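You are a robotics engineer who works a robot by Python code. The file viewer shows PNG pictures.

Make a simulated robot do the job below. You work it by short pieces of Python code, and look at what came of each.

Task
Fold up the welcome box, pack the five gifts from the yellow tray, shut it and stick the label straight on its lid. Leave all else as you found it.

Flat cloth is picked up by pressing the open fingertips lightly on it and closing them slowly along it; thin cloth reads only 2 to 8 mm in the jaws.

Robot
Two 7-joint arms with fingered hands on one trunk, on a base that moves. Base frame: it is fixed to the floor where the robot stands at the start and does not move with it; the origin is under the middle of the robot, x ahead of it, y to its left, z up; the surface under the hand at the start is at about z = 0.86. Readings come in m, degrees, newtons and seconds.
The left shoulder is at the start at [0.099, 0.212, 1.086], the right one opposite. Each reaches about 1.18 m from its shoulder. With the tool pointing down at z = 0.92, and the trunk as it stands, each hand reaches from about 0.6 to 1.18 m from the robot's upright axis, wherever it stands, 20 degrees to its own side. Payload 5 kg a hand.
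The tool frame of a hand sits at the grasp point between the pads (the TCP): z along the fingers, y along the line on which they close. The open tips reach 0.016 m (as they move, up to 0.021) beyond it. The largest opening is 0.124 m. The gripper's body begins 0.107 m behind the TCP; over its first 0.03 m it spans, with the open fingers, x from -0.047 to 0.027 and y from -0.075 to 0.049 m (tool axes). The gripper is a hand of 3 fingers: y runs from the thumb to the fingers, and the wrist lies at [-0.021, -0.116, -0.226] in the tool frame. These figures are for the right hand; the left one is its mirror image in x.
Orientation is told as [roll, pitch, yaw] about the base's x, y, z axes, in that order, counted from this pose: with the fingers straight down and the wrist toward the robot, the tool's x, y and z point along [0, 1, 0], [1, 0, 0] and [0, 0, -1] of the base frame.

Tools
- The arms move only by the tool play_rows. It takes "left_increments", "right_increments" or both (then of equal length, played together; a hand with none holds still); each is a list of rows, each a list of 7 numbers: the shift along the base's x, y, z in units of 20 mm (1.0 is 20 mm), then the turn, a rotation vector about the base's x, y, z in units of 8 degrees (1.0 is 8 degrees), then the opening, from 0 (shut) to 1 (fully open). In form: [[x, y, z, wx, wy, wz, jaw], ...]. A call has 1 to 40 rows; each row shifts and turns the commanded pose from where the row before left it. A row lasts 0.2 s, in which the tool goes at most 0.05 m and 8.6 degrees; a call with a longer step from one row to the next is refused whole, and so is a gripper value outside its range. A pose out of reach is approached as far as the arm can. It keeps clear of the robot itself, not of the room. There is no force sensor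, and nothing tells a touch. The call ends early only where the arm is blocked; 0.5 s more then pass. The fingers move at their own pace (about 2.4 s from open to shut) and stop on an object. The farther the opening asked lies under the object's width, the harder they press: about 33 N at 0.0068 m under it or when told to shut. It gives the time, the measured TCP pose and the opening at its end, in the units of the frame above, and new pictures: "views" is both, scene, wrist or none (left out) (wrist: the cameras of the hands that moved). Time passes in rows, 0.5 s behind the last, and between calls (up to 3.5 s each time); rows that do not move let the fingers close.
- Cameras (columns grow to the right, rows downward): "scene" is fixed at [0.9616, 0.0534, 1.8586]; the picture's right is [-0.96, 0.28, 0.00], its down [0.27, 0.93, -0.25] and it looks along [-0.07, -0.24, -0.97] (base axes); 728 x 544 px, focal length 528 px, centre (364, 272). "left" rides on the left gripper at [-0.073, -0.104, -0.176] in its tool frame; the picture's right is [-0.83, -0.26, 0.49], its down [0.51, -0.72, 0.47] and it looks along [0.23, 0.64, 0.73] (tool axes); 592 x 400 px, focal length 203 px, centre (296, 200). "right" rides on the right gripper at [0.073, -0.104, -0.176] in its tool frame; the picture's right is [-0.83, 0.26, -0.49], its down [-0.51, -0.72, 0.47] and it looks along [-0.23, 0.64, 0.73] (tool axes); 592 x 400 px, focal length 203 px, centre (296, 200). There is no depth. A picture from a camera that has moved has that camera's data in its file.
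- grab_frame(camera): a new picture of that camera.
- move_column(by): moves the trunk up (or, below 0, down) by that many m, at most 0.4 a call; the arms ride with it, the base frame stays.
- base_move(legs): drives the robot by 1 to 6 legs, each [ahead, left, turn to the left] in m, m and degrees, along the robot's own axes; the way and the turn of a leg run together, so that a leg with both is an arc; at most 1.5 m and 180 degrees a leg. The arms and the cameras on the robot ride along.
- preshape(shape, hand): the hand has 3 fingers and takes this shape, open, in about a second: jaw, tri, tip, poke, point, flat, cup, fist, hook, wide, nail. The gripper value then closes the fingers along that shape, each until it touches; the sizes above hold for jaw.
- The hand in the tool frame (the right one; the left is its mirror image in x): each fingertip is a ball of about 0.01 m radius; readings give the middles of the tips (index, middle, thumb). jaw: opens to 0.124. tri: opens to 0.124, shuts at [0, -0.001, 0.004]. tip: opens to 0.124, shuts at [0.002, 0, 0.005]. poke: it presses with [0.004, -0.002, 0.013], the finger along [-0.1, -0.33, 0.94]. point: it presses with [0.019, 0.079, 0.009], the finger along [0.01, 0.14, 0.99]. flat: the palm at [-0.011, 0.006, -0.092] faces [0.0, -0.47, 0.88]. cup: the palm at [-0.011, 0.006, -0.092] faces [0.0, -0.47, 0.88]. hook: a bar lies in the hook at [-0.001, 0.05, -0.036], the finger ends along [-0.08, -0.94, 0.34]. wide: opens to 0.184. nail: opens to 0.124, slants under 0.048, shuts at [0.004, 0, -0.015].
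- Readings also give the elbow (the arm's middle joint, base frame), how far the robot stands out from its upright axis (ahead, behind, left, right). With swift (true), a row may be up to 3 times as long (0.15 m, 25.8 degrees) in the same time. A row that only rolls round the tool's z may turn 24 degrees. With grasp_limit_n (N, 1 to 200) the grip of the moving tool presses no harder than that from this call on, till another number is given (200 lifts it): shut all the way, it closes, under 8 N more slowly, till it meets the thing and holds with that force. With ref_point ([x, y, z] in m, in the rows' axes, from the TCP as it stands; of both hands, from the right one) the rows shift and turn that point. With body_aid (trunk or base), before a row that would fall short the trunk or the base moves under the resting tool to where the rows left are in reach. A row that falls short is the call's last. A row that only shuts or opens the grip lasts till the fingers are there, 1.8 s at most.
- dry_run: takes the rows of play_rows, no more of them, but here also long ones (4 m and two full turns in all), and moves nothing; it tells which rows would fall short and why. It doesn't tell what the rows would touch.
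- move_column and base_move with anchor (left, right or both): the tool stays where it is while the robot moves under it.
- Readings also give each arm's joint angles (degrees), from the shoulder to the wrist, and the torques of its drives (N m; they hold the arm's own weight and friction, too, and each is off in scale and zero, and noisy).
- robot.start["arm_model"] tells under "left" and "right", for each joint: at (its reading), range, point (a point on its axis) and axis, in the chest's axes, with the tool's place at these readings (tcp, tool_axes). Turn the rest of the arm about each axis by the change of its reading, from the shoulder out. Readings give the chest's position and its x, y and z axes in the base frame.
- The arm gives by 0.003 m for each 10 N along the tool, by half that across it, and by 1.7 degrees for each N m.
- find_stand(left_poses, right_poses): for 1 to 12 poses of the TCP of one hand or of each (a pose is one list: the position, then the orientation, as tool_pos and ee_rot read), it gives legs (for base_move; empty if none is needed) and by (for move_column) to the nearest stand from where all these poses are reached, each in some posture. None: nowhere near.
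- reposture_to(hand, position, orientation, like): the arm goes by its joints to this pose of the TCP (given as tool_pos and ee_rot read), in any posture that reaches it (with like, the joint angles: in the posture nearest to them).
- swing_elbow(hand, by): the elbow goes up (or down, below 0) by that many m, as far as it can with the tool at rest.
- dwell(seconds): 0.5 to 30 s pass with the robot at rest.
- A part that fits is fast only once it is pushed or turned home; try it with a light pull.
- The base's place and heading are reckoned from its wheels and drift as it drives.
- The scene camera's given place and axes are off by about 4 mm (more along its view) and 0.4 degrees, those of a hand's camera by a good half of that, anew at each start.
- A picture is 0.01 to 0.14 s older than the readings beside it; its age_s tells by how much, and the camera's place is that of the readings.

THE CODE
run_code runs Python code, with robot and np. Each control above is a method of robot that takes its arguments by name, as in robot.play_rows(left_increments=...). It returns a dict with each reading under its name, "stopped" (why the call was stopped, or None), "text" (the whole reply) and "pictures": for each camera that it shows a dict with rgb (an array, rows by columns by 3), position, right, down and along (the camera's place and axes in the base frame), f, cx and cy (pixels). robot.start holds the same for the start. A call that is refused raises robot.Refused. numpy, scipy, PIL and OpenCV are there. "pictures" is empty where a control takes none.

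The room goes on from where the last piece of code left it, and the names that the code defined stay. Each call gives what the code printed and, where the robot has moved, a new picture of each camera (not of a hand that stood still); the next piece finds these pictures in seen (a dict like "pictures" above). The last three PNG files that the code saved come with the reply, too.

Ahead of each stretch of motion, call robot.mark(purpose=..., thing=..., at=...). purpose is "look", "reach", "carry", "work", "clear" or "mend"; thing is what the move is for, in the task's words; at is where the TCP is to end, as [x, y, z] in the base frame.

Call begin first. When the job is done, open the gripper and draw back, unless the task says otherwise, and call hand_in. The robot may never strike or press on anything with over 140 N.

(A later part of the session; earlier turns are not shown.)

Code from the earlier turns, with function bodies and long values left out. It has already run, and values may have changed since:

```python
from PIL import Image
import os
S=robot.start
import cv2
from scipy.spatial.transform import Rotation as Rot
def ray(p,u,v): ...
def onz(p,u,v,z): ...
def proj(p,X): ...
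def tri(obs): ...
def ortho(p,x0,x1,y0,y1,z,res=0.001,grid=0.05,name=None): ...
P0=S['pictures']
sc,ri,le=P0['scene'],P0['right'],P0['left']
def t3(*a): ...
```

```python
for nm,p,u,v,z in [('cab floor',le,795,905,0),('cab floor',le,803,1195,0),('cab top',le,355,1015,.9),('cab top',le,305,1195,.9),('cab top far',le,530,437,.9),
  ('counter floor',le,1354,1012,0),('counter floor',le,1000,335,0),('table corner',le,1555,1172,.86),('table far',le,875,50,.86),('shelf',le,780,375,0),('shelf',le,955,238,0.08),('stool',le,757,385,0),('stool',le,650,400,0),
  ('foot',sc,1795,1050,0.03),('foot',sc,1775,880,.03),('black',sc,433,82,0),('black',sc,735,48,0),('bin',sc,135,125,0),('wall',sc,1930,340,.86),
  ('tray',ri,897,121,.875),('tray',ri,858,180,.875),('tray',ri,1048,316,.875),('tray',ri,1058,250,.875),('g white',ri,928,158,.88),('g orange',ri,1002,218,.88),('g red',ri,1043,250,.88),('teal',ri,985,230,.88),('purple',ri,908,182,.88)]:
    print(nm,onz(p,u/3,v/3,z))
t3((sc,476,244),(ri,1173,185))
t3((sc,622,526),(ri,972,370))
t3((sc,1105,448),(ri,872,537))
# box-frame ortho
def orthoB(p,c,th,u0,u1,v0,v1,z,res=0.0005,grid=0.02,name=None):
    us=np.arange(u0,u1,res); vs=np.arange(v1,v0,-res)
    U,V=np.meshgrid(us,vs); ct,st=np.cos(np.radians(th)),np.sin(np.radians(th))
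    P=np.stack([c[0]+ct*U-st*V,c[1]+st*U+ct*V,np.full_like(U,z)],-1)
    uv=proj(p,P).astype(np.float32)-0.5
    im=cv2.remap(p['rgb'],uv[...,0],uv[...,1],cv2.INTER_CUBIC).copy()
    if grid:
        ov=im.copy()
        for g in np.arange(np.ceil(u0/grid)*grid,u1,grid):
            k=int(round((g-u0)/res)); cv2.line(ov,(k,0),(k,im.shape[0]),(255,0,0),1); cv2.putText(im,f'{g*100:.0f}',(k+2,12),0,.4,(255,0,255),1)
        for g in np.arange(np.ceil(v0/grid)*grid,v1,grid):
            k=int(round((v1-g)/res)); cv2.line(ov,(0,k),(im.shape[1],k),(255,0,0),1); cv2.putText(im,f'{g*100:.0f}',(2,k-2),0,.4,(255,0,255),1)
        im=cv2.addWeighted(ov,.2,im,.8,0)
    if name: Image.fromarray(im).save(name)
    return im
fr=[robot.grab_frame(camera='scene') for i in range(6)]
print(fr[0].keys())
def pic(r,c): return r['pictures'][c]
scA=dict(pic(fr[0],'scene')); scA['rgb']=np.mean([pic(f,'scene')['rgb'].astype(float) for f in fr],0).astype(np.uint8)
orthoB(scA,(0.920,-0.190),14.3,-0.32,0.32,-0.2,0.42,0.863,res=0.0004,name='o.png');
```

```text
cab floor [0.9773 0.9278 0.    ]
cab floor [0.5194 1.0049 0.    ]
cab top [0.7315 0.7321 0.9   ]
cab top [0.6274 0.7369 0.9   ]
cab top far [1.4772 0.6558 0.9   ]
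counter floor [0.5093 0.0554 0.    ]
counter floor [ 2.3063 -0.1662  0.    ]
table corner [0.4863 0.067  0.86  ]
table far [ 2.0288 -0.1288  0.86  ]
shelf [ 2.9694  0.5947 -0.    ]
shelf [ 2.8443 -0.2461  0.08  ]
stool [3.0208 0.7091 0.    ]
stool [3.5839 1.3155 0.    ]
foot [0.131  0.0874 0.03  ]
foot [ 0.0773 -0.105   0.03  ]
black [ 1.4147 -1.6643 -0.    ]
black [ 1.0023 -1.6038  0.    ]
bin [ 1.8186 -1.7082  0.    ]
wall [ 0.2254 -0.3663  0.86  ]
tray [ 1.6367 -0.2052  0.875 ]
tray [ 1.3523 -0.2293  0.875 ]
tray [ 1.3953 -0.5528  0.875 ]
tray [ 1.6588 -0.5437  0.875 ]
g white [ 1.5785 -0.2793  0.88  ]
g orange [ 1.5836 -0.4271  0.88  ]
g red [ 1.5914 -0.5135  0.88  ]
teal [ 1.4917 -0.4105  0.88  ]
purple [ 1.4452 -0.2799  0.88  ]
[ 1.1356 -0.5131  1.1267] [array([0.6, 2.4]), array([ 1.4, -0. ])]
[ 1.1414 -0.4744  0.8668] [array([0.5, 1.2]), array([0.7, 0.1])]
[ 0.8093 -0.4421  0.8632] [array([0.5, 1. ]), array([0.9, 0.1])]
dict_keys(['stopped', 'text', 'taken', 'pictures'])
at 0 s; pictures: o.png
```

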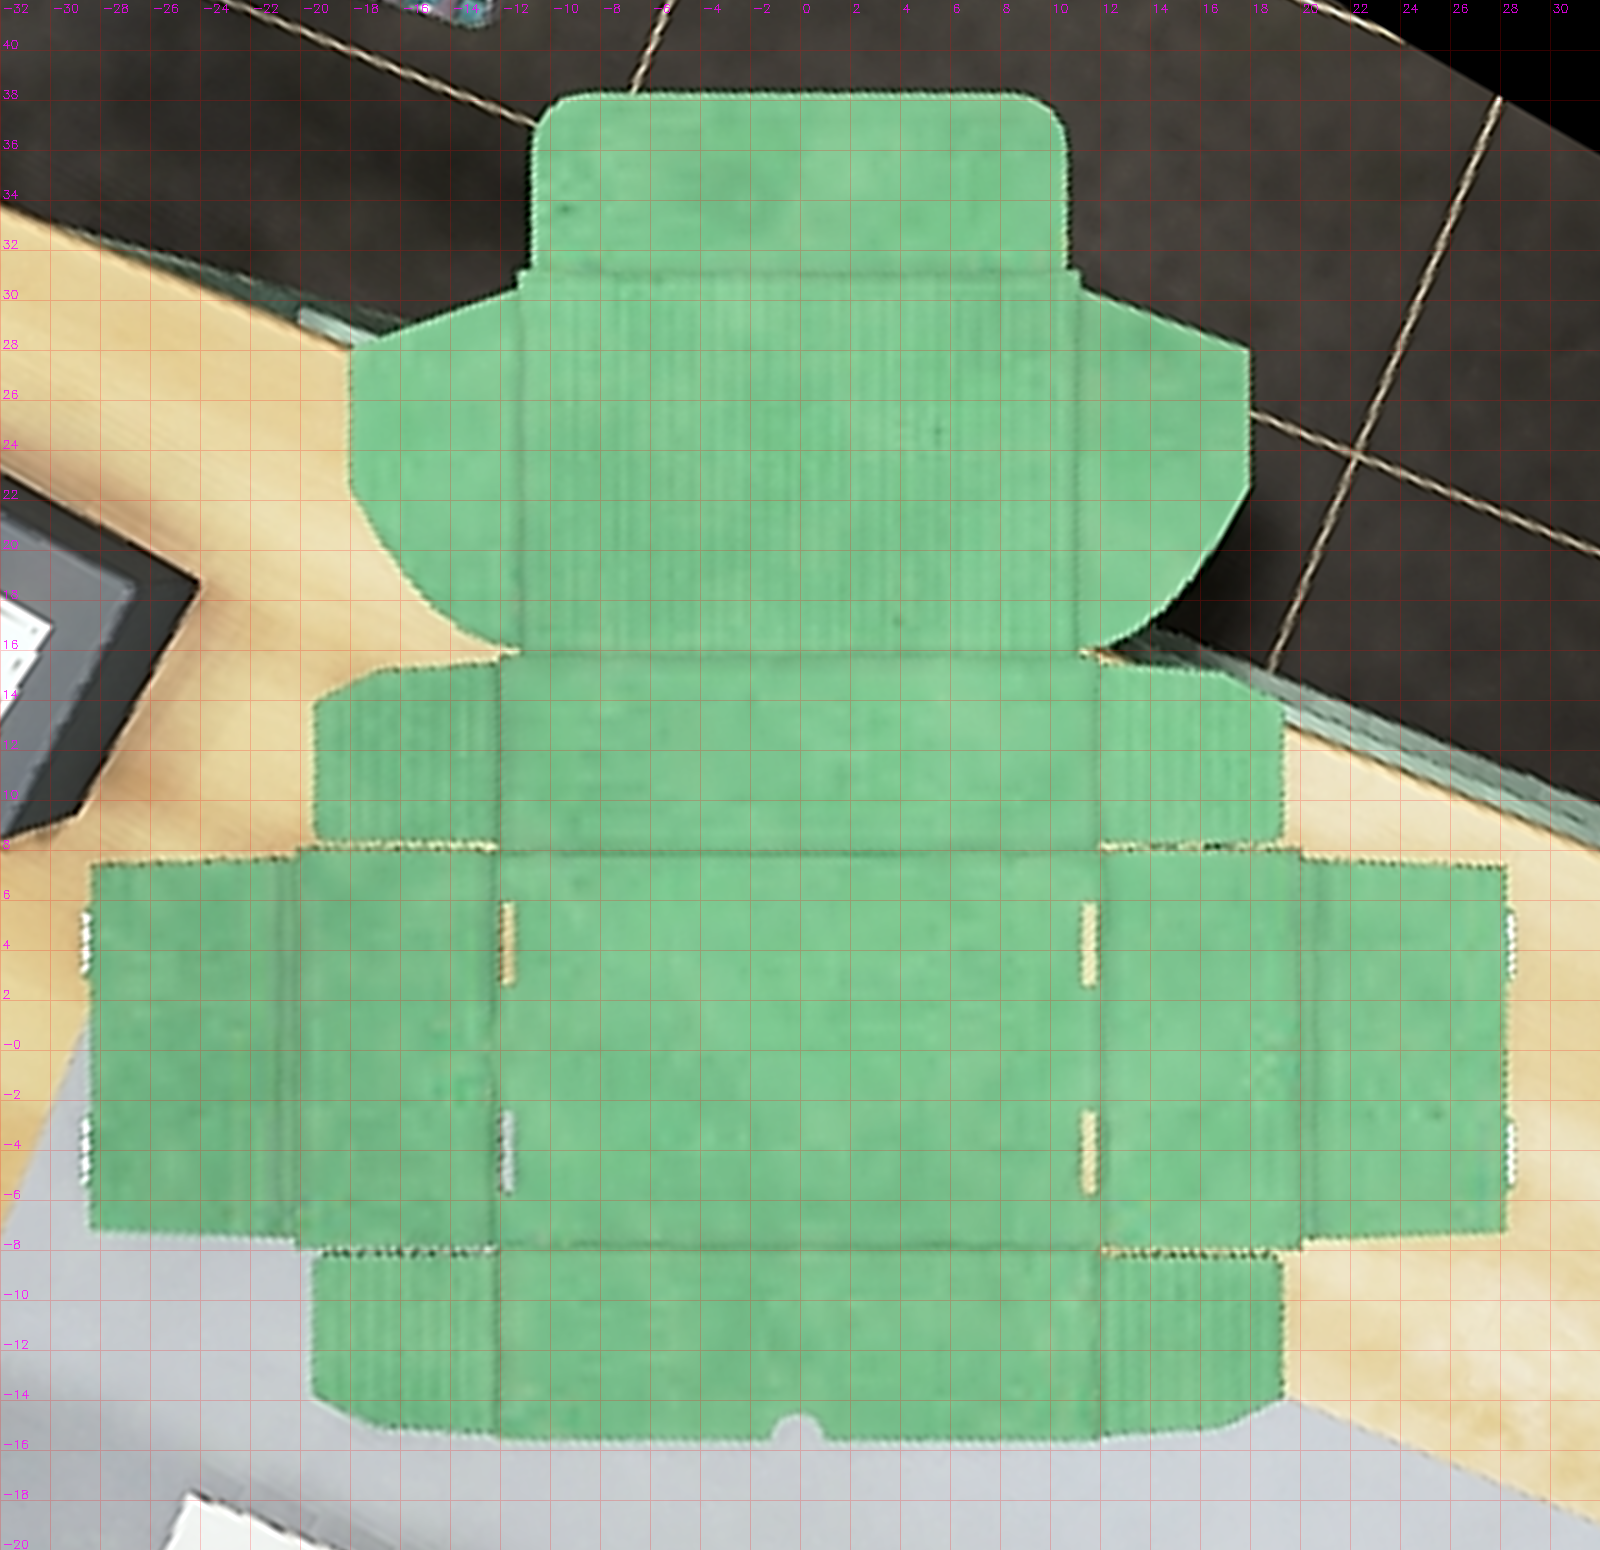

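```python
R0=np.array([[0,1,0],[1,0,0],[0,0,-1.]]).T
def rpy2R(r): return Rot.from_euler('xyz',r,degrees=True).as_matrix()@R0
def R2rpy(R): return Rot.from_matrix(R@R0.T).as_euler('xyz',degrees=True)
def Rz(a): return Rot.from_euler('z',a,degrees=True).as_matrix()
def Ry(a): return Rot.from_euler('y',a,degrees=True).as_matrix()
def Rx(a): return Rot.from_euler('x',a,degrees=True).as_matrix()
def HR(psi,tilt=0,roll=0):
    # heading psi of tool y; tilt>0: fingers point forward; roll about the heading axis
    return Rz(psi)@Rx(roll)@Ry(-tilt)@R0
AM=S['arm_model']
def fk(h,q):
    m=AM[h]; R=np.eye(3); t=np.zeros(3); pts=[];axs=[]
    for i in range(7):
        a=np.array(m['axis'][i]);a/=np.linalg.norm(a);p=np.array(m['point'][i])
        pts.append(R@p+t);axs.append(R@a)
        Ri=Rot.from_rotvec(a*np.radians(q[i]-m['at'][i])).as_matrix()
        t=t+R@(p-Ri@p);R=R@Ri
    return R@np.array(m['tcp'])+t,R@np.array(m['tool_axes']).T,np.array(pts),np.array(axs)
def chest(r): return np.array(r['chest position']),np.array(r['chest axes']).T
cp,cR=chest(S)
for h in ('left','right'):
    p,R,pts,ax=fk(h,S[h+'_joint angles']); print(cp+cR@p,R2rpy(cR@R)); print(cp+pts@cR.T)
from scipy.optimize import least_squares
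def ik(h,p,R,cp,cR,q0,w=0.002):
    rng=np.array(AM[h]['range']);mid=rng.mean(1);half=(rng[:,1]-rng[:,0])/2
    pt=cR.T@(np.array(p)-cp);Rt=cR.T@R
    def f(q):
        a,b,_,_=fk(h,q)
        return np.r_[(a-pt)*10,Rot.from_matrix(b@Rt.T).as_rotvec()*2,w*((q-mid)/half)**3*10]
    s=least_squares(f,np.clip(q0,rng[:,0]+.1,rng[:,1]-.1),bounds=(rng[:,0],rng[:,1]))
    a,b,pts,_=fk(h,s.x)
    return s.x,np.linalg.norm(a-pt),np.degrees(np.linalg.norm(Rot.from_matrix(b@Rt.T).as_rotvec())),cp+cR@pts[3]
BC=np.array([0.9193,-0.190,0.86]);BT=14.3
def B(u,v,h): return BC+Rz(BT)@np.array([u,v,h])
poses={'left':[(B(0.04,-0.16,0.01),HR(BT-90-20,-15)),(B(0.29,0,0.01),HR(BT-180,20)),(B(0.06,0,0.09),HR(BT-180,30)),(B(0.118,0,0.04),HR(BT-180,0)),(B(0.08,0.2,-0.02),HR(BT-180,70))],
       'right':[(B(-0.09,0,0.01),HR(BT,30)),(B(-0.29,0,0.01),HR(BT,20)),(B(-0.118,0,0.04),HR(BT,0))]}
print(robot.find_stand(left_poses=[list(p)+list(R2rpy(R)) for p,R in poses['left']],right_poses=[list(p)+list(R2rpy(R)) for p,R in poses['right']])['text'])
for D in (0.68,0.75):
  for (cx,cz,bow) in [(0.082,1.10,36),(0.04,1.25,18),(0.0,1.38,0)]:
    pos=B(0,D,0)[:2];hd=BT-90
    cpp=np.r_[pos,0]+Rz(hd)@np.array([cx,0,cz]);cRR=Rz(hd)@Ry(bow)
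    print('D',D,'chest',cz)
    for h in poses:
        for p,R in poses[h]:
            q,e,er,el=ik(h,p,R,cpp,cRR,[60,70,-20,110,80,-50,30])
            print('  ',h,q.round(0),round(e,3),round(er,1),el.round(2))
```

```text
[0.6553 0.1806 1.0243] [0.0572 0.0385 0.0863]
[[0.0985 0.1279 1.0868]
 [0.0985 0.2117 1.0868]
 [0.1937 0.3099 1.0434]
 [0.4408 0.524  0.9625]
 [0.4957 0.4277 1.0573]
 [0.5397 0.2016 1.2499]
 [0.5727 0.2017 1.2059]]
[ 0.544  -0.43    1.0482] [ 0.0413 -0.0608 -0.0665]
[[ 0.0985 -0.128   1.0868]
 [ 0.0985 -0.2117  1.0868]
 [ 0.0652 -0.3332  1.1556]
 [ 0.0221 -0.6218  1.3239]
 [ 0.1632 -0.5852  1.32  ]
 [ 0.4279 -0.4514  1.2736]
 [ 0.4612 -0.4514  1.2297]]
legs: [[0.6, 0.375, 0.0], [0.0, 0.0, -60.0]]
by: 0.0
D 0.68 chest 1.1
   left [122.  31. -81.  88.  73. -79.  37.] 0.0 0.0 [1.29 0.06 1.07]
   left [ 80.  60. -33.  98. 121. -80. -63.] 0.0 0.0 [1.42 0.33 0.93]
   left [ 85.  41. -33. 107. 111. -70. -41.] 0.0 0.0 [1.35 0.21 0.87]
   left [110.  50. -64. 107. 105. -75. -36.] 0.0 0.0 [1.4  0.2  1.01]
   left [ 31.  21.   3. 123. 126. -74. -67.] 0.0 0.0 [1.15 0.47 0.64]
   right [ 77.  43. -31. 105. 111. -70. -50.] 0.0 0.0 [ 0.33 -0.01  0.83]
   right [ 80.  60. -33.  98. 121. -80. -63.] 0.0 0.0 [0.23 0.03 0.93]
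   right [110.  50. -64. 107. 105. -75. -36.] 0.0 0.0 [ 0.31 -0.08  1.01]
D 0.68 chest 1.25
   left [ 93.  27. -81.  78.  65. -70.  32.] 0.0 0.0 [1.26 0.09 1.13]
   left [ 56.  52. -36.  86. 115. -79. -76.] 0.0 0.0 [1.38 0.35 1.02]
   left [ 58.  37. -35.  97. 107. -69. -57.] 0.0 0.0 [1.3  0.27 0.96]
   left [ 81.  47. -67.  99.  98. -68. -46.] 0.0 0.0 [1.37 0.23 1.1 ]
   left [ 14.  21.  -4. 103. 127. -81. -86.] 0.0 0.0 [1.13 0.5  0.79]
   right [ 52.  37. -33.  92. 107. -71. -66.] 0.0 0.0 [0.36 0.06 0.93]
   right [ 56.  52. -36.  86. 115. -79. -76.] 0.0 0.0 [0.26 0.06 1.02]
   right [ 81.  47. -67.  99.  98. -68. -46.] 0.0 0.0 [ 0.32 -0.03  1.1 ]
D 0.68 chest 1.38
   left [ 63.  19. -74.  61.  57. -63.  22.] 0.0 0.0 [1.18 0.12 1.18]
   left [ 37.  42. -37.  68. 110. -80. -89.] 0.0 0.0 [1.32 0.34 1.1 ]
   left [ 36.  30. -35.  82. 105. -71. -72.] 0.0 0.0 [1.25 0.29 1.05]
   left [ 53.  39. -64.  85.  93. -66. -58.] 0.0 0.0 [1.31 0.26 1.16]
   left [   3.   19.  -10.   79.  127.  -88. -102.] 0.0 0.0 [1.12 0.48 0.93]
   right [ 32.  29. -33.  73. 105. -73. -82.] 0.0 0.0 [0.41 0.1  1.03]
   right [ 37.  42. -37.  68. 110. -80. -89.] 0.0 0.0 [0.32 0.09 1.1 ]
   right [ 53.  39. -64.  85.  93. -66. -58.] 0.0 0.0 [0.36 0.02 1.16]
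D 0.75 chest 1.1
   left [122.  25. -79.  73.  73. -78.  28.] 0.0 0.0 [1.24 0.1  1.06]
   left [ 90.  54. -41.  86. 121. -83. -66.] 0.0 0.0 [1.39 0.34 0.94]
   left [ 91.  37. -36.  95. 111. -73. -47.] 0.0 0.0 [1.31 0.23 0.88]
   left [112.  44. -65.  95. 106. -78. -42.] 0.0 0.0 [1.35 0.23 1.01]
   left [ 40.  20.   1. 114. 125. -75. -67.] 0.0 0.0 [1.14 0.47 0.64]
   right [ 84.  38. -34.  93. 111. -74. -55.] 0.0 0.0 [0.36 0.02 0.85]
   right [ 90.  54. -41.  86. 121. -83. -66.] 0.0 0.0 [0.25 0.05 0.94]
   right [112.  44. -65.  95. 106. -78. -42.] 0.0 0.0 [ 0.34 -0.03  1.01]
D 0.75 chest 1.25
   left [ 93.  19. -78.  61.  66. -69.  22.] 0.0 0.0 [1.19 0.13 1.13]
   left [ 65.  46. -41.  72. 115. -82. -80.] 0.0 0.0 [1.34 0.35 1.03]
   left [ 64.  32. -37.  84. 108. -73. -62.] 0.0 0.0 [1.26 0.28 0.98]
   left [ 84.  40. -67.  86. 100. -71. -53.] 0.0 0.0 [1.32 0.26 1.1 ]
   left [ 22.  19.  -5.  94. 126. -82. -86.] 0.0 0.0 [1.12 0.5  0.8 ]
   right [ 59.  32. -35.  79. 108. -74. -71.] 0.0 0.0 [0.39 0.08 0.95]
   right [ 65.  46. -41.  72. 115. -82. -80.] 0.0 0.0 [0.29 0.08 1.03]
   right [ 84.  40. -67.  86. 100. -71. -53.] 0.0 0.0 [0.36 0.01 1.1 ]
D 0.75 chest 1.38
   left [ 67.   8. -71.  36.  61. -59.   8.] 0.0 0.0 [1.09 0.15 1.2 ]
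   left [ 47.  35. -41.  50. 108. -84. -95.] 0.0 0.0 [1.27 0.33 1.12]
   left [ 44.  25. -37.  67. 106. -74. -78.] 0.0 0.0 [1.2  0.3  1.08]
   left [ 57.  32. -63.  70.  94. -69. -65.] 0.0 0.0 [1.25 0.28 1.16]
   left [  12.   17.  -11.   68.  126.  -91. -103.] 0.0 0.0 [1.1  0.48 0.94]
   right [ 41.  23. -35.  57. 105. -77. -88.] 0.0 0.0 [0.45 0.11 1.06]
   right [ 47.  35. -41.  50. 109. -84. -95.] 0.0 0.0 [0.37 0.1  1.12]
   right [ 57.  32. -63.  70.  94. -69. -65.] 0.0 0.0 [0.4  0.06 1.16]
at 0 s; pictures: scene
```

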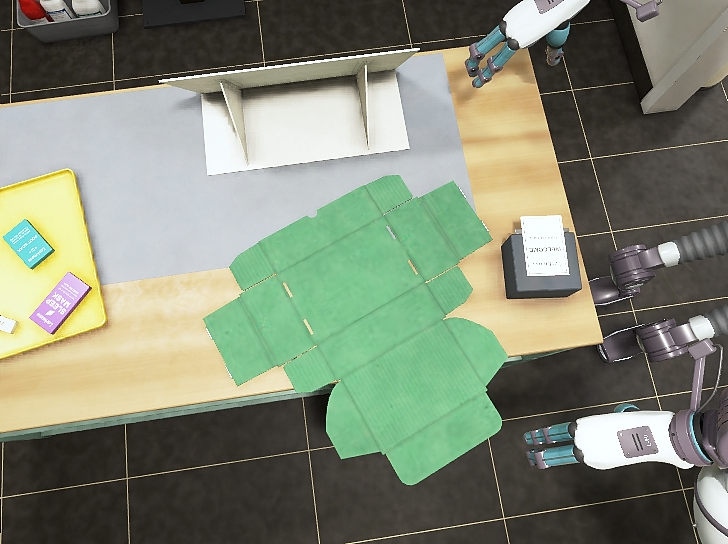

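```python
robot.mark(purpose="reach",thing="welcome box",at=[0.92,-0.19,1.0])
r=robot.move_column(by=0.2)
print(r['text'])
P1={c:robot.grab_frame(camera=c)['pictures'][c] for c in ('scene','left','right')}
def sv(p,name,s=3,box=None):
    im=Image.fromarray(p['rgb'] if isinstance(p,dict) else p)
    if box: im=im.crop(box)
    im.resize((int(im.width*s),int(im.height*s)),Image.LANCZOS).save(name)
sv(P1['left'],'l.png');sv(P1['right'],'r.png')
```

```text
clock: 3.1
left_tool_pos: [0.6559, 0.1793, 1.2218]
left_ee_rot: [0.0, 0.2, 0.0]
left_width: 0.1235
left_shape: jaw
left_fingertips: [[-0.009, 0.0705, 0.0041], [0.0162, 0.071, 0.0046], [0.0003, -0.0719, 0.0024]]
left_joint angles: [87.7, 39.8, -34.2, 122.3, 53.6, -115.0, 51.2]
left_joint torques: [32.46, 3.7, 18.59, -0.57, -0.7, 1.07, 0.7]
left_elbow: [0.4171, 0.5002, 1.1482]
right_tool_pos: [0.5445, -0.4306, 1.2452]
right_ee_rot: [0.1, 0.0, 0.0]
right_width: 0.1237
right_shape: jaw
right_fingertips: [[0.0098, 0.0716, 0.0043], [-0.0157, 0.0718, 0.0041], [0.0005, -0.0719, 0.0017]]
right_joint angles: [43.1, 108.5, -3.9, 126.6, 92.2, -62.3, 38.4]
right_joint torques: [11.28, 31.35, 19.27, -7.43, -0.52, 0.84, 0.41]
right_elbow: [0.0452, -0.6642, 1.4354]
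trunk travel left (down, up): [-0.475, 0.088]
robot x, y, heading: [-0.0014, -0.0008, 0.1]
stands out: [0.752, 0.26, 0.595, 0.759]
chest position: [0.0424, -0.0008, 1.2906]
chest axes: [[0.9199, 0.0, -0.392], [0.0, 1.0, 0.0], [0.392, 0.0, 0.9199]]
at 3 s; pictures: scene, right, left, l.png, r.png
```

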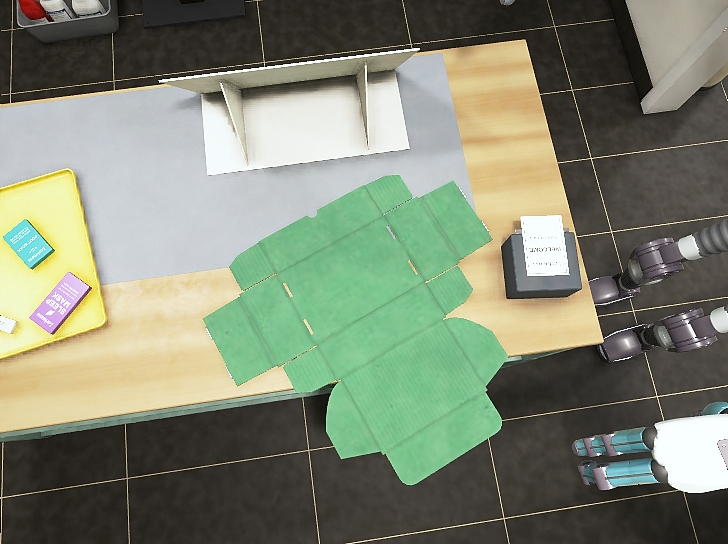

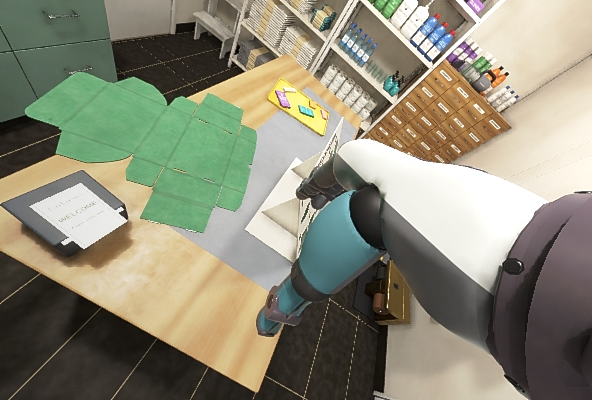

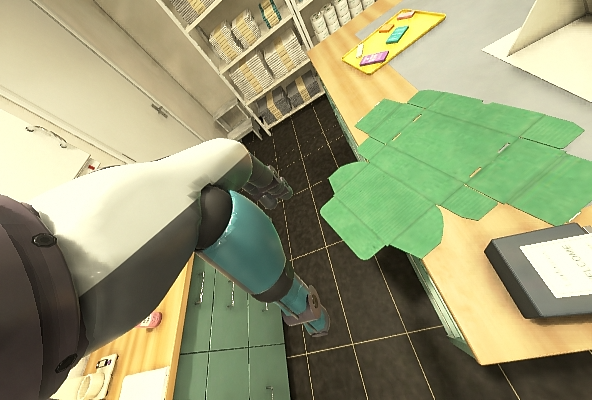

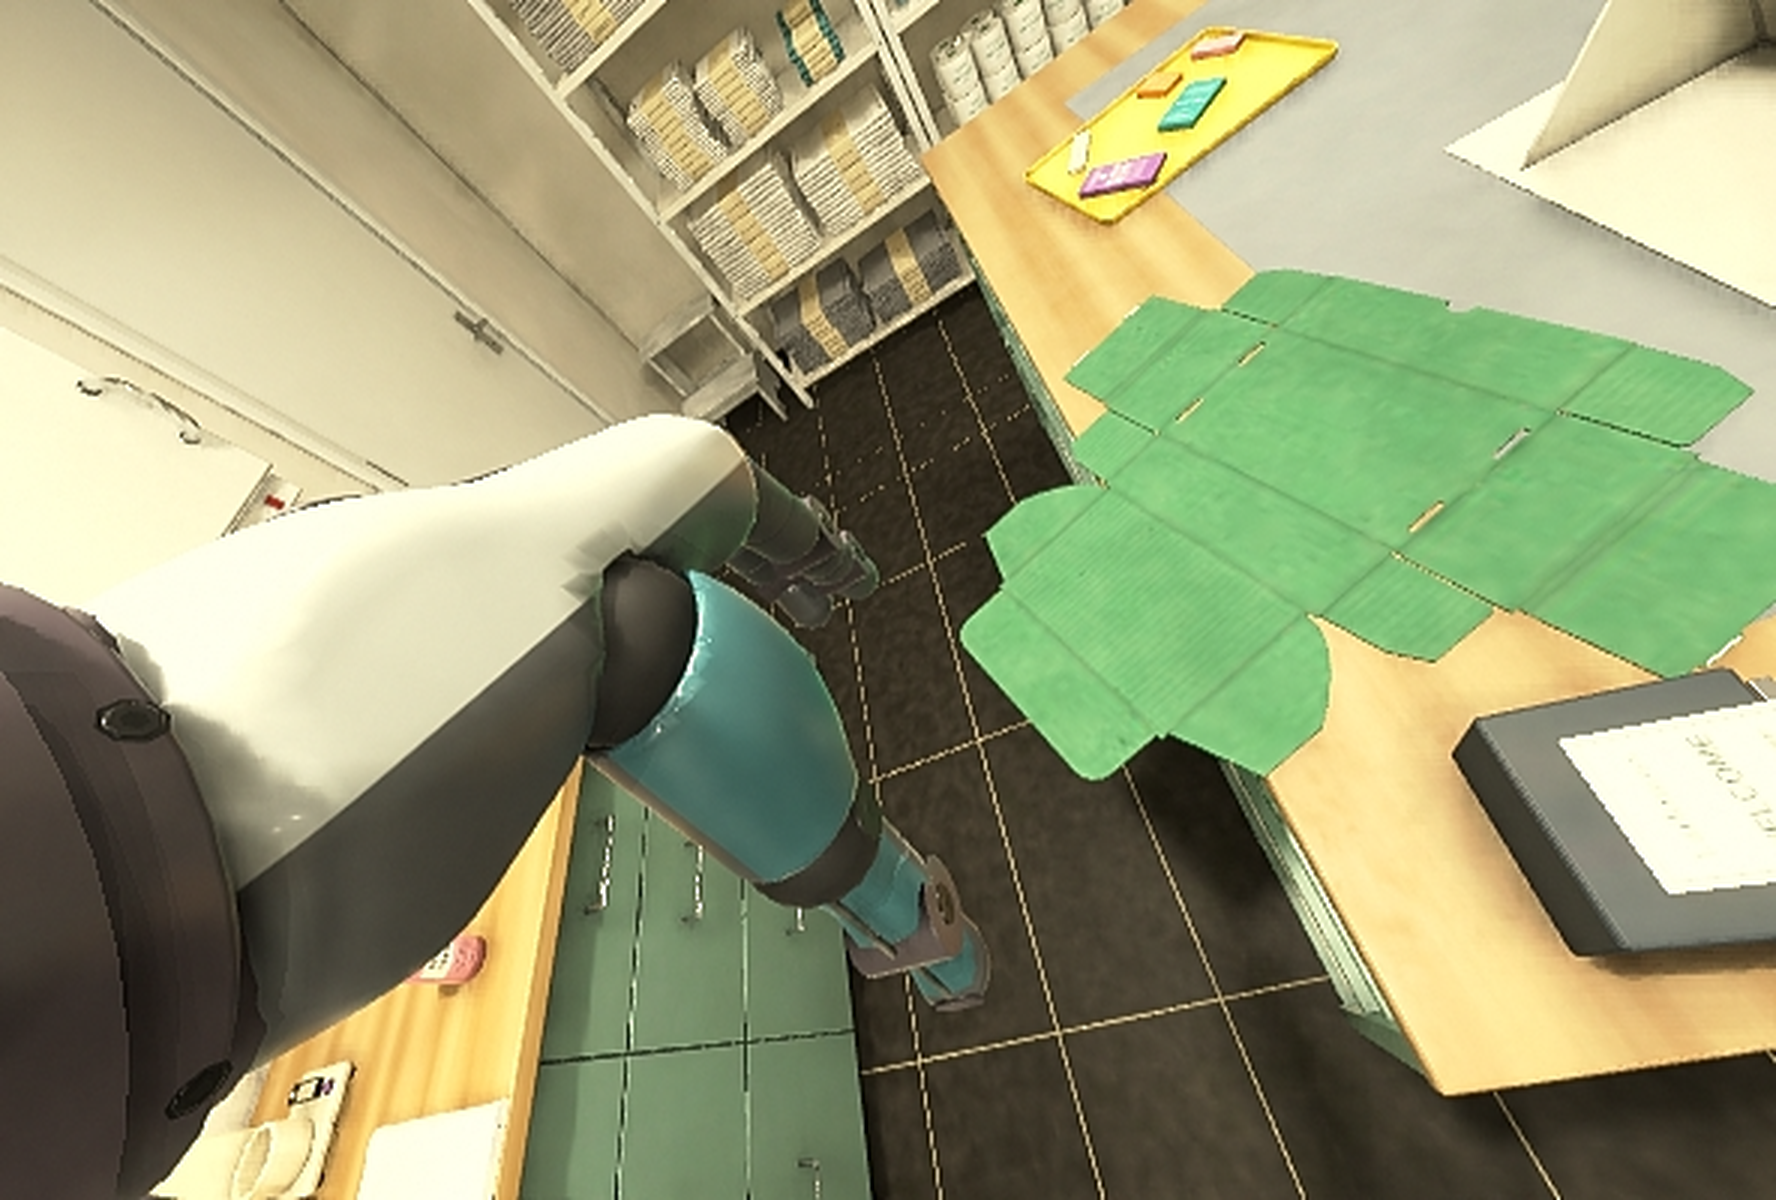

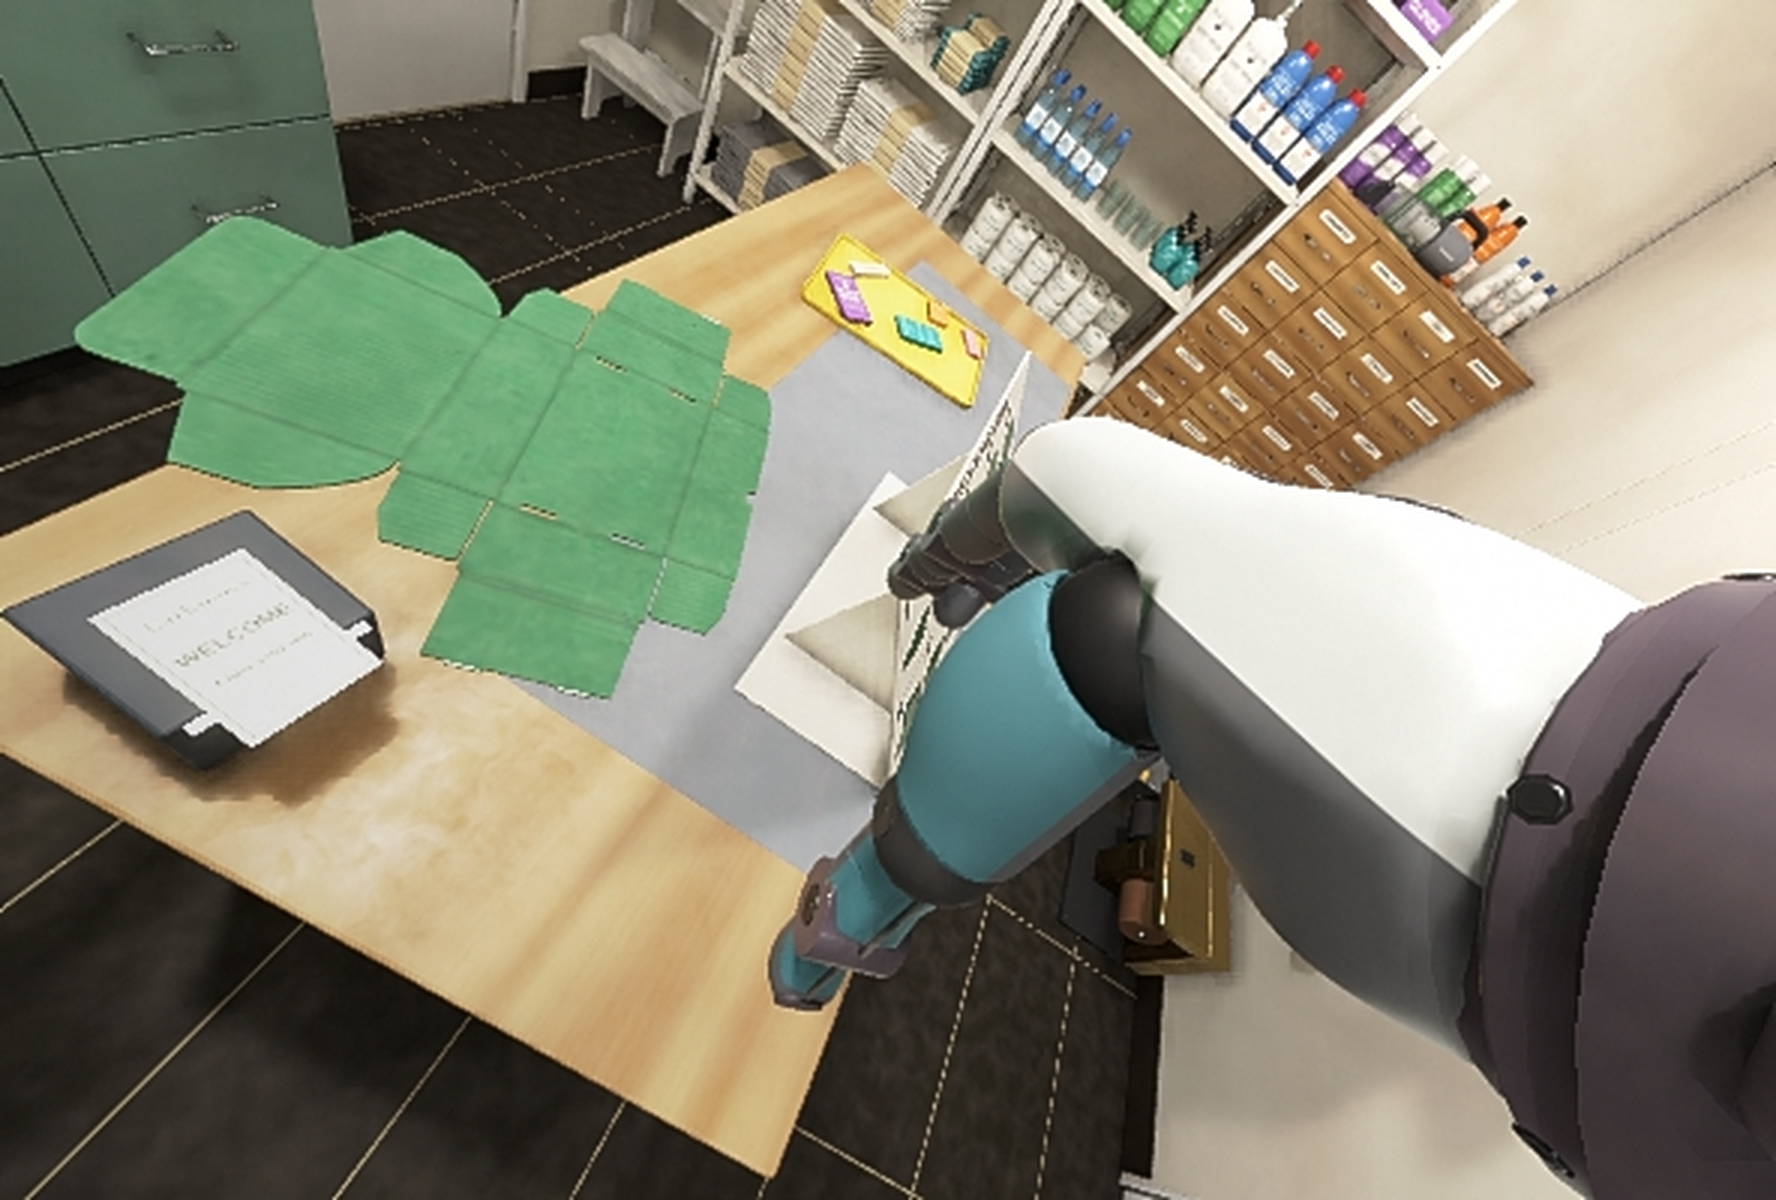

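```python
l1,r1,s1=P1['left'],P1['right'],P1['scene']
t3((le,590,910),(l1,797,932))
t3((le,655,1052),(l1,746,1042))
t3((le,484,1069),(l1,627,1052))
t3((le,795,1038),(l1,854,1029))
t3((le,275,1130),(l1,510,1099))
t3((sc,476,244),(ri,1173,185),(r1,1028,352))
print(onz(sc,1259/3,149/3,1.127),onz(sc,1187/3,210/3,.863),onz(sc,604/3,281/3,.863))
def rect(p,O,A,Bv,W,H,name,res=0.0005):
    a=np.arange(0,W,res);b=np.arange(0,H,res);U,V=np.meshgrid(a,b)
    P=np.array(O)+U[...,None]*np.array(A)+V[...,None]*np.array(Bv)
    uv=proj(p,P).astype(np.float32)-0.5
    im=cv2.remap(p['rgb'],uv[...,0],uv[...,1],cv2.INTER_CUBIC)
    if name: Image.fromarray(im).save(name)
    return im
TL=onz(sc,1259/3,149/3,1.127);TR=onz(sc,476/3,244/3,1.127);BL=onz(sc,1187/3,210/3,.863)
A=(TR-TL);W=np.linalg.norm(A);A/=W;Bv=BL-TL;Bv-=A*(Bv@A);H=np.linalg.norm(Bv);Bv/=H
print(TL,TR,BL,W,H)
SIGN=(TL,A,Bv,W,H)
rr=dict(r1);rr['rgb']=np.mean([robot.grab_frame(camera='right')['pictures']['right']['rgb'].astype(float) for i in range(6)],0).astype(np.uint8)
rect(rr,TL-A*.03-Bv*.05,A,Bv,W+.06,H+.1,'o.png');
```

```text
[0.692  0.4219 0.9419] [array([ 0.1, -0.3]), array([-0. ,  0.2])]
[0.7304 0.9212 0.4118] [array([ 0. , -0.1]), array([0., 0.])]
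[0.728  0.9081 0.673 ] [array([ 0.1, -0.5]), array([-0. ,  0.4])]
[0.7265 0.891  0.1171] [array([-0. , -0.4]), array([0. , 0.4])]
[0.6839 0.8412 0.8836] [array([-0.1,  0.3]), array([ 0.1, -0.3])]
[ 1.1353 -0.5119  1.1265] [array([1., 3.]), array([ 1.1, -0.2]), array([0.6, 0.1])]
[ 0.7218 -0.4592  1.127 ] [ 0.7005 -0.6097  0.863 ] [ 1.1164 -0.6685  0.863 ]
[ 0.7218 -0.4592  1.127 ] [ 1.1357 -0.5173  1.127 ] [ 0.7005 -0.6097  0.863 ] 0.41801749416636885 0.30466991052672643
at 3 s; pictures: o.png
```

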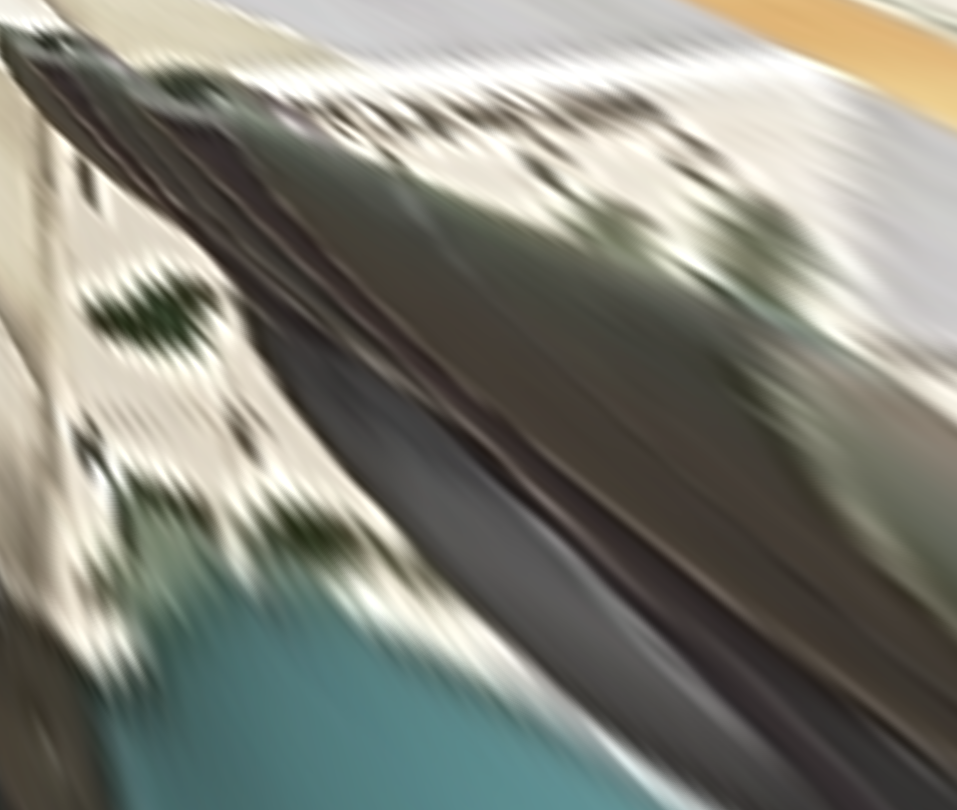

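```python
def leg_to(r,x,y,hd):
    x0,y0,h0=r['robot x, y, heading']
    d=(Rz(-h0)@np.array([x-x0,y-y0,0]))[:2]; th=np.radians(hd-h0)
    if abs(th)>1e-4:
        V=np.array([[np.sin(th),-(1-np.cos(th))],[1-np.cos(th),np.sin(th)]])/th
        d=np.linalg.solve(V,d)
    return [float(d[0]),float(d[1]),float(hd-h0)]
lg=leg_to(r,0.79,0.45,-80);print(lg)
robot.mark(purpose="reach",thing="welcome box",at=[0.92,-0.19,1.0])
r=robot.base_move(legs=[lg]);print(r['text'])
```

```text
[0.34460952369197373, 0.9274620252707537, -80.1]
clock: 11.6
left_tool_pos: [1.0612, -0.176, 1.2236]
left_ee_rot: [0.0, 0.1, -81.7]
left_width: 0.1235
left_shape: jaw
left_fingertips: [[-0.009, 0.0705, 0.0041], [0.0162, 0.071, 0.0046], [0.0003, -0.0719, 0.0024]]
left_joint angles: [87.8, 39.8, -34.1, 122.3, 53.6, -115.0, 51.2]
left_joint torques: [31.56, 3.77, 17.3, -0.57, -0.64, 1.09, 0.78]
left_elbow: [1.341, 0.1069, 1.1476]
right_tool_pos: [0.4408, -0.1549, 1.2469]
right_ee_rot: [0.1, -0.1, -81.8]
right_width: 0.1237
right_shape: jaw
right_fingertips: [[0.0098, 0.0716, 0.0043], [-0.0157, 0.0718, 0.0041], [0.0005, -0.0719, 0.0017]]
right_joint angles: [43.2, 108.6, -4.0, 126.7, 92.2, -62.3, 38.4]
right_joint torques: [11.28, 30.88, 18.71, -7.56, -0.51, 0.97, 0.38]
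right_elbow: [0.1336, 0.3067, 1.4397]
trunk travel left (down, up): [-0.474, 0.089]
robot x, y, heading: [0.787, 0.4441, -81.7]
stands out: [0.751, 0.26, 0.595, 0.759]
chest position: [0.7932, 0.4056, 1.291]
chest axes: [[0.1336, -0.9103, -0.3918], [0.9894, 0.1452, -0.0001], [0.057, -0.3876, 0.9201]]
cut short: leg 1
at 12 s; pictures: scene, right, left
```

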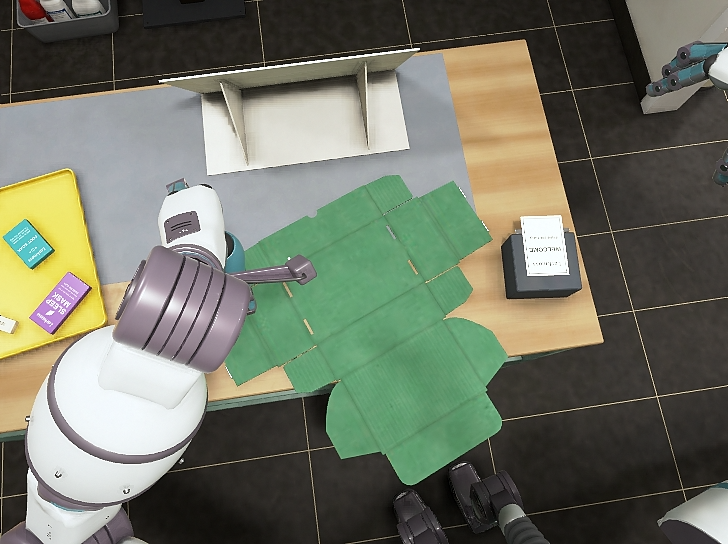

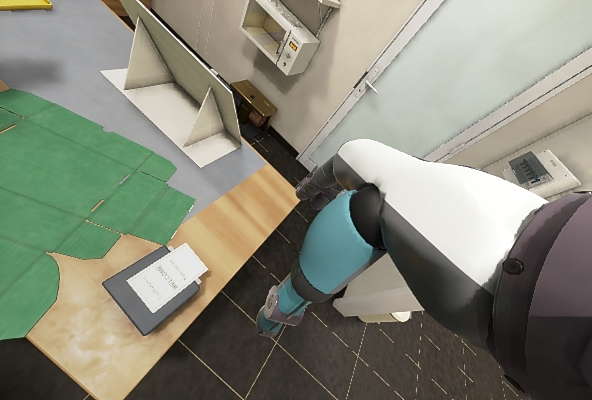

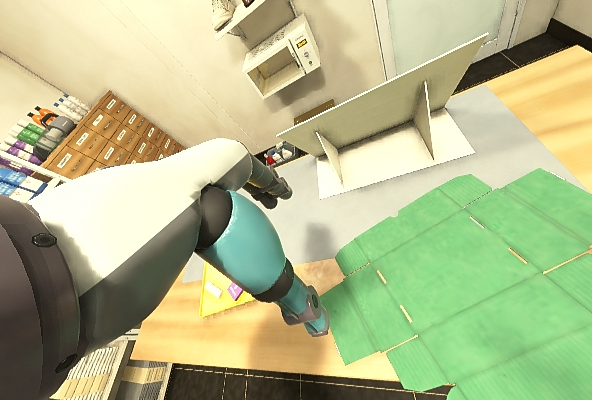

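```python
print(r['stopped'])
def grab(c,n=4):
    fs=[robot.grab_frame(camera=c)['pictures'][c] for i in range(n)]
    p=dict(fs[-1]);p['rgb']=np.mean([f['rgb'].astype(float) for f in fs],0).round().astype(np.uint8);return p
P2={c:grab(c) for c in ('scene','left','right')}
from scipy.spatial import cKDTree
def gmask_contour(p,excl=None):
    im=cv2.resize(p['rgb'],None,fx=4,fy=4,interpolation=cv2.INTER_CUBIC).astype(float)
    g=im[...,1]-im[...,0]
    m=((g>24)&(im[...,1]-im[...,2]>18)&(im[...,1]>95)).astype(np.uint8)
    m=cv2.morphologyEx(m,cv2.MORPH_CLOSE,np.ones((5,5),np.uint8))
    cs,_=cv2.findContours(m,cv2.RETR_EXTERNAL,cv2.CHAIN_APPROX_NONE)
    c=max(cs,key=cv2.contourArea)[:,0,:].astype(float)
    c=(c+0.5)/4
    H,W=p['rgb'].shape[:2]
    return c[(c[:,0]>2)&(c[:,0]<W-2)&(c[:,1]>2)&(c[:,1]<H-2)]
def corr(p,d):
    # d: 3 shift (cam axes), 3 rot (cam axes, rad)
    M=np.array([p['right'],p['down'],p['along']]).T
    q=dict(p);q['position']=np.array(p['position'])+M@d[:3];M2=M@Rot.from_rotvec(d[3:6]).as_matrix()
    q['right'],q['down'],q['along']=M2.T;return q
def planar(p,o,c=np.array([0.9,-0.2,0])):
    R=Rz(np.degrees(o[2]));q=dict(p)
    q['position']=R@(np.array(p['position'])-c)+c+[o[0],o[1],0]
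    for k in('right','down','along'):q[k]=R@np.array(p[k])
    return q
def bp(p,c,z):
    d=np.array(p['along'])+np.outer((c[:,0]-p['cx'])/p['f'],p['right'])+np.outer((c[:,1]-p['cy'])/p['f'],p['down'])
    t=(z-p['position'][2])/d[:,2]
    return np.array(p['position'])+d*t[:,None],t
cS=gmask_contour(scA)
views=[('left',le,0),('right',ri,0),('left',l1,0),('right',r1,0),('left',P2['left'],1),('right',P2['right'],1)]
cts=[gmask_contour(p)[::6] for _,p,_ in views]
from scipy.ndimage import gaussian_filter1d
cSs=gaussian_filter1d(cS,6,axis=0,mode='wrap')
def res(x):
    s=corr(scA,x[0:6]);z=0.862+x[21]
    ref,_=bp(s,cSs,z);ref=ref[:,:2];T=np.roll(ref,-4,0)-np.roll(ref,4,0);T/=np.linalg.norm(T,axis=1)[:,None]+1e-12;N=np.c_[-T[:,1],T[:,0]]
    kd=cKDTree(ref);out=[]
    for (h,p,mv),c in zip(views,cts):
        q=corr(p,x[6:12] if h=='left' else x[12:18])
        if mv:q=planar(q,x[18:21])
        X,t=bp(q,c,z);dd,i=kd.query(X[:,:2])
        e=((X[:,:2]-ref[i])*N[i]).sum(1)
        out.append(np.clip(e,-.03,.03)/(t/203)*0.25)
    sig=np.array([.004,.004,.006,.007,.007,.007]+[.0025,.0025,.003,.004,.004,.004]*2+[.05,.05,.05,.004])
    return np.r_[np.concatenate(out),x/sig*0.3]
x=np.zeros(22)
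for fs in (1.0,0.3,0.12):
    s=least_squares(res,x,loss='cauchy',f_scale=fs,x_scale=0.003,diff_step=None);x=s.x
    print(x[:6],x[6:12],x[12:18],x[18:],np.median(np.abs(s.fun))*4)
CAL=x.copy()
```

```text
None
[-0.004   0.003  -0.0026 -0.0035  0.0094 -0.0081] [ 0.0016  0.0001  0.0002 -0.0015  0.0026  0.0031] [-0.0007  0.0007 -0.0014  0.0005  0.0011 -0.0027] [0.0142 0.0037 0.0243 0.0022] 0.24544640590169015
[-0.0041  0.0011 -0.0046 -0.0058  0.0082 -0.0081] [ 0.0014  0.0002  0.0007 -0.0006  0.0017  0.0022] [-0.0006  0.0003 -0.0009  0.0013  0.0013 -0.0028] [0.0152 0.0047 0.0235 0.0019] 0.21090200482262886
[-0.0037  0.0005 -0.006  -0.0068  0.0072 -0.0087] [ 0.0011  0.0002  0.0006 -0.0008  0.0012  0.0014] [-0.0001  0.     -0.0006  0.002   0.0006 -0.0033] [0.0157 0.0053 0.0232 0.002 ] 0.19770892557289094
at 12 s; pictures: none, as the robot has not moved
```

```python
ODO=CAL[18:21].copy()
def unplanar(p,o,c=np.array([0.9,-0.2,0])):
    R=Rz(-np.degrees(o[2]));q=dict(p)
    q['position']=R@(np.array(p['position'])-c-[o[0],o[1],0])+c
    for k in('right','down','along'):q[k]=R@np.array(p[k])
    return q
def cc(p,name):
    if name=='scene': return unplanar(corr(p,CAL[:6]),ODO)
    return corr(p,CAL[6:12] if name=='left' else CAL[12:18])
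def G(name,n=3): return cc(grab(name,n),name)
DM=dict(a=0.1215,b=0.0785,hf=0.0775,hb=0.0795,ea=0.1195,el=0.0745,ho=0.0795,st=0.007,hi=0.075,ll=0.153,lw=0.111,wl=0.069,tl=0.072,tw=0.107)
ANG0=dict(F=0,K=0,FL=0,FR=0,KL=0,KR=0,L1=0,L2=0,L3=0,R1=0,R2=0,R3=0,lid=0,WL=0,WR=0,T=0)
def hinge(p,ax,a):
    T=np.eye(4);R=Rot.from_rotvec(np.array(ax,float)*np.radians(a)).as_matrix();T[:3,:3]=R;T[:3,3]=np.array(p)-R@np.array(p);return T
def panels(A):
    d=DM;a,b=d['a'],d['b'];out={}
    I=np.eye(4);out['base']=(I,[(-a,-b),(a,-b),(a,b),(-a,b)])
    TF=hinge((0,-b,0),(-1,0,0),A['F']);TK=hinge((0,b,0),(1,0,0),A['K'])
    vf=-b-d['hf'];vk=b+d['hb'];e=d['ea'];e2=e+d['el']
    out['F']=(TF,[(-e,-b),(e,-b),(e,vf),(0.0105,vf),(0.007,vf+.0075),(0,vf+.0105),(-.007,vf+.0075),(-0.0105,vf),(-e,vf)])
    out['K']=(TK,[(-e,b),(e,b),(e,vk),(-e,vk)])
    Tl=TK@hinge((0,vk,0),(1,0,0),A['lid']);vl=vk+d['ll'];w=d['lw']
    out['lid']=(Tl,[(-w,vk),(w,vk),(w,vl),(-w,vl)])
    tw=d['tw'];vt=vl+d['tl']
    out['T']=(Tl@hinge((0,vl,0),(1,0,0),A['T']),[(-tw,vl),(tw,vl),(tw,vt-.022),(tw-.006,vt-.006),(tw-.022,vt),(-tw+.022,vt),(-tw+.006,vt-.006),(-tw,vt-.022)])
    for s,n in((1,'L'),(-1,'R')):
        ax=(0,-s,0)
        out['F'+n]=(TF@hinge((s*e,0,0),ax,A['F'+n]),[(s*e,-b-.0045),(s*e2,-b-.0045),(s*e2,vf+.017),(s*(e2-.026),vf+.005),(s*e,vf+.002)])
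        out['K'+n]=(TK@hinge((s*e,0,0),ax,A['K'+n]),[(s*e,b+.0045),(s*e2,b+.0045),(s*e2,vk-.019),(s*(e2-.026),vk-.007),(s*e,vk-.004)])
        u1=a+d['ho'];u2=u1+d['st'];u3=u2+d['hi']
        T1=hinge((s*a,0,0),ax,A[n+'1']);T2=T1@hinge((s*u1,0,0),ax,A[n+'2']);T3=T2@hinge((s*u2,0,0),ax,A[n+'3'])
        out[n+'1']=(T1,[(s*a,-.08),(s*u1,-.08),(s*u1,.08),(s*a,.08)])
        out[n+'2']=(T2,[(s*u1,-.076),(s*u2,-.076),(s*u2,.076),(s*u1,.076)])
        out[n+'3']=(T3,[(s*u2,-.076),(s*u3,-.0725),(s*u3,.0725),(s*u2,.076)])
        wl=w+d['wl']
        out['W'+n]=(Tl@hinge((s*w,0,0),ax,A['W'+n]),[(s*w,vk+.002),(s*(w+.018),vk+.008),(s*(w+.036),vk+.019),(s*(w+.053),vk+.039),(s*wl,vk+.067),(s*wl,vk+.122),(s*w,vl-.006)])
    return out
BOX=dict(x=0.905,y=-0.19,th=13.0,z=0.863)
def B(u,v,h,bx=None):
    bx=bx or BOX
    return np.array([bx['x'],bx['y'],bx['z']])+Rz(bx['th'])@np.array([u,v,h])
def toB(P,bx=None):
    bx=bx or BOX
    return (np.asarray(P)-[bx['x'],bx['y'],bx['z']])@Rz(bx['th'])
def polys(A,bx=None):
    bx=bx or BOX;o={}
    for k,(T,pts) in panels(A).items():
        P=np.c_[np.array(pts),np.zeros(len(pts))]@T[:3,:3].T+T[:3,3]
        o[k]=P@Rz(bx['th']).T+[bx['x'],bx['y'],bx['z']]
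    return o
def overlay(p,A,name=None,s=3,box=None,bx=None,pts=(),only=None):
    im=cv2.resize(p['rgb'],None,fx=s,fy=s,interpolation=cv2.INTER_CUBIC).copy()
    if A is not None:
      for k,P in polys(A,bx).items():
        if only and k not in only: continue
        if ((P-p['position'])@p['along']).min()<0.02: continue
        cv2.polylines(im,[np.round(proj(p,P)*s*8-4).astype(np.int32)],True,(255,0,0),1,cv2.LINE_AA,3)
    for X in pts:
        uv=proj(p,X)*s;cv2.drawMarker(im,(int(uv[0]),int(uv[1])),(255,0,255),cv2.MARKER_CROSS,12,1)
    if box: im=im[int(box[1]*s):int(box[3]*s),int(box[0]*s):int(box[2]*s)]
    if name: Image.fromarray(im).save(name)
    return im
sA=cc(scA,'scene');ref,_=bp(sA,cSs[::4],0.864)
def segd(X,P):
    a=P;b=np.roll(P,-1,0);d=b-a
    t=np.clip(((X[:,None]-a)*d).sum(-1)/(d*d).sum(-1),0,1)
    return np.linalg.norm(X[:,None]-a-t[...,None]*d,axis=-1).min(1)
def f(x):
    bx=dict(x=x[0],y=x[1],th=x[2],z=.864)
    q=toB(ref,bx)[:,:2]/x[3]
    return np.min([segd(q,np.array(pts)) for k,(T,pts) in panels(ANG0).items()],0)
s=least_squares(f,[0.905,-0.192,12.6,1],loss='cauchy',f_scale=0.001,x_scale=[.001,.001,.2,.003]);print(s.x,np.median(s.fun))
BOX.update(x=s.x[0],y=s.x[1],th=s.x[2]);ANG=dict(ANG0)
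overlay(cc(P2['scene'],'scene'),ANG,'a.png',s=4,box=(190,160,520,500))
overlay(cc(P2['left'],'left'),ANG,'b.png',s=4,box=(300,150,592,400));
```

```text
[ 0.9022 -0.1862 13.3175  1.0043] 0.0003669337583162207
at 12 s; pictures: a.png, b.png
```

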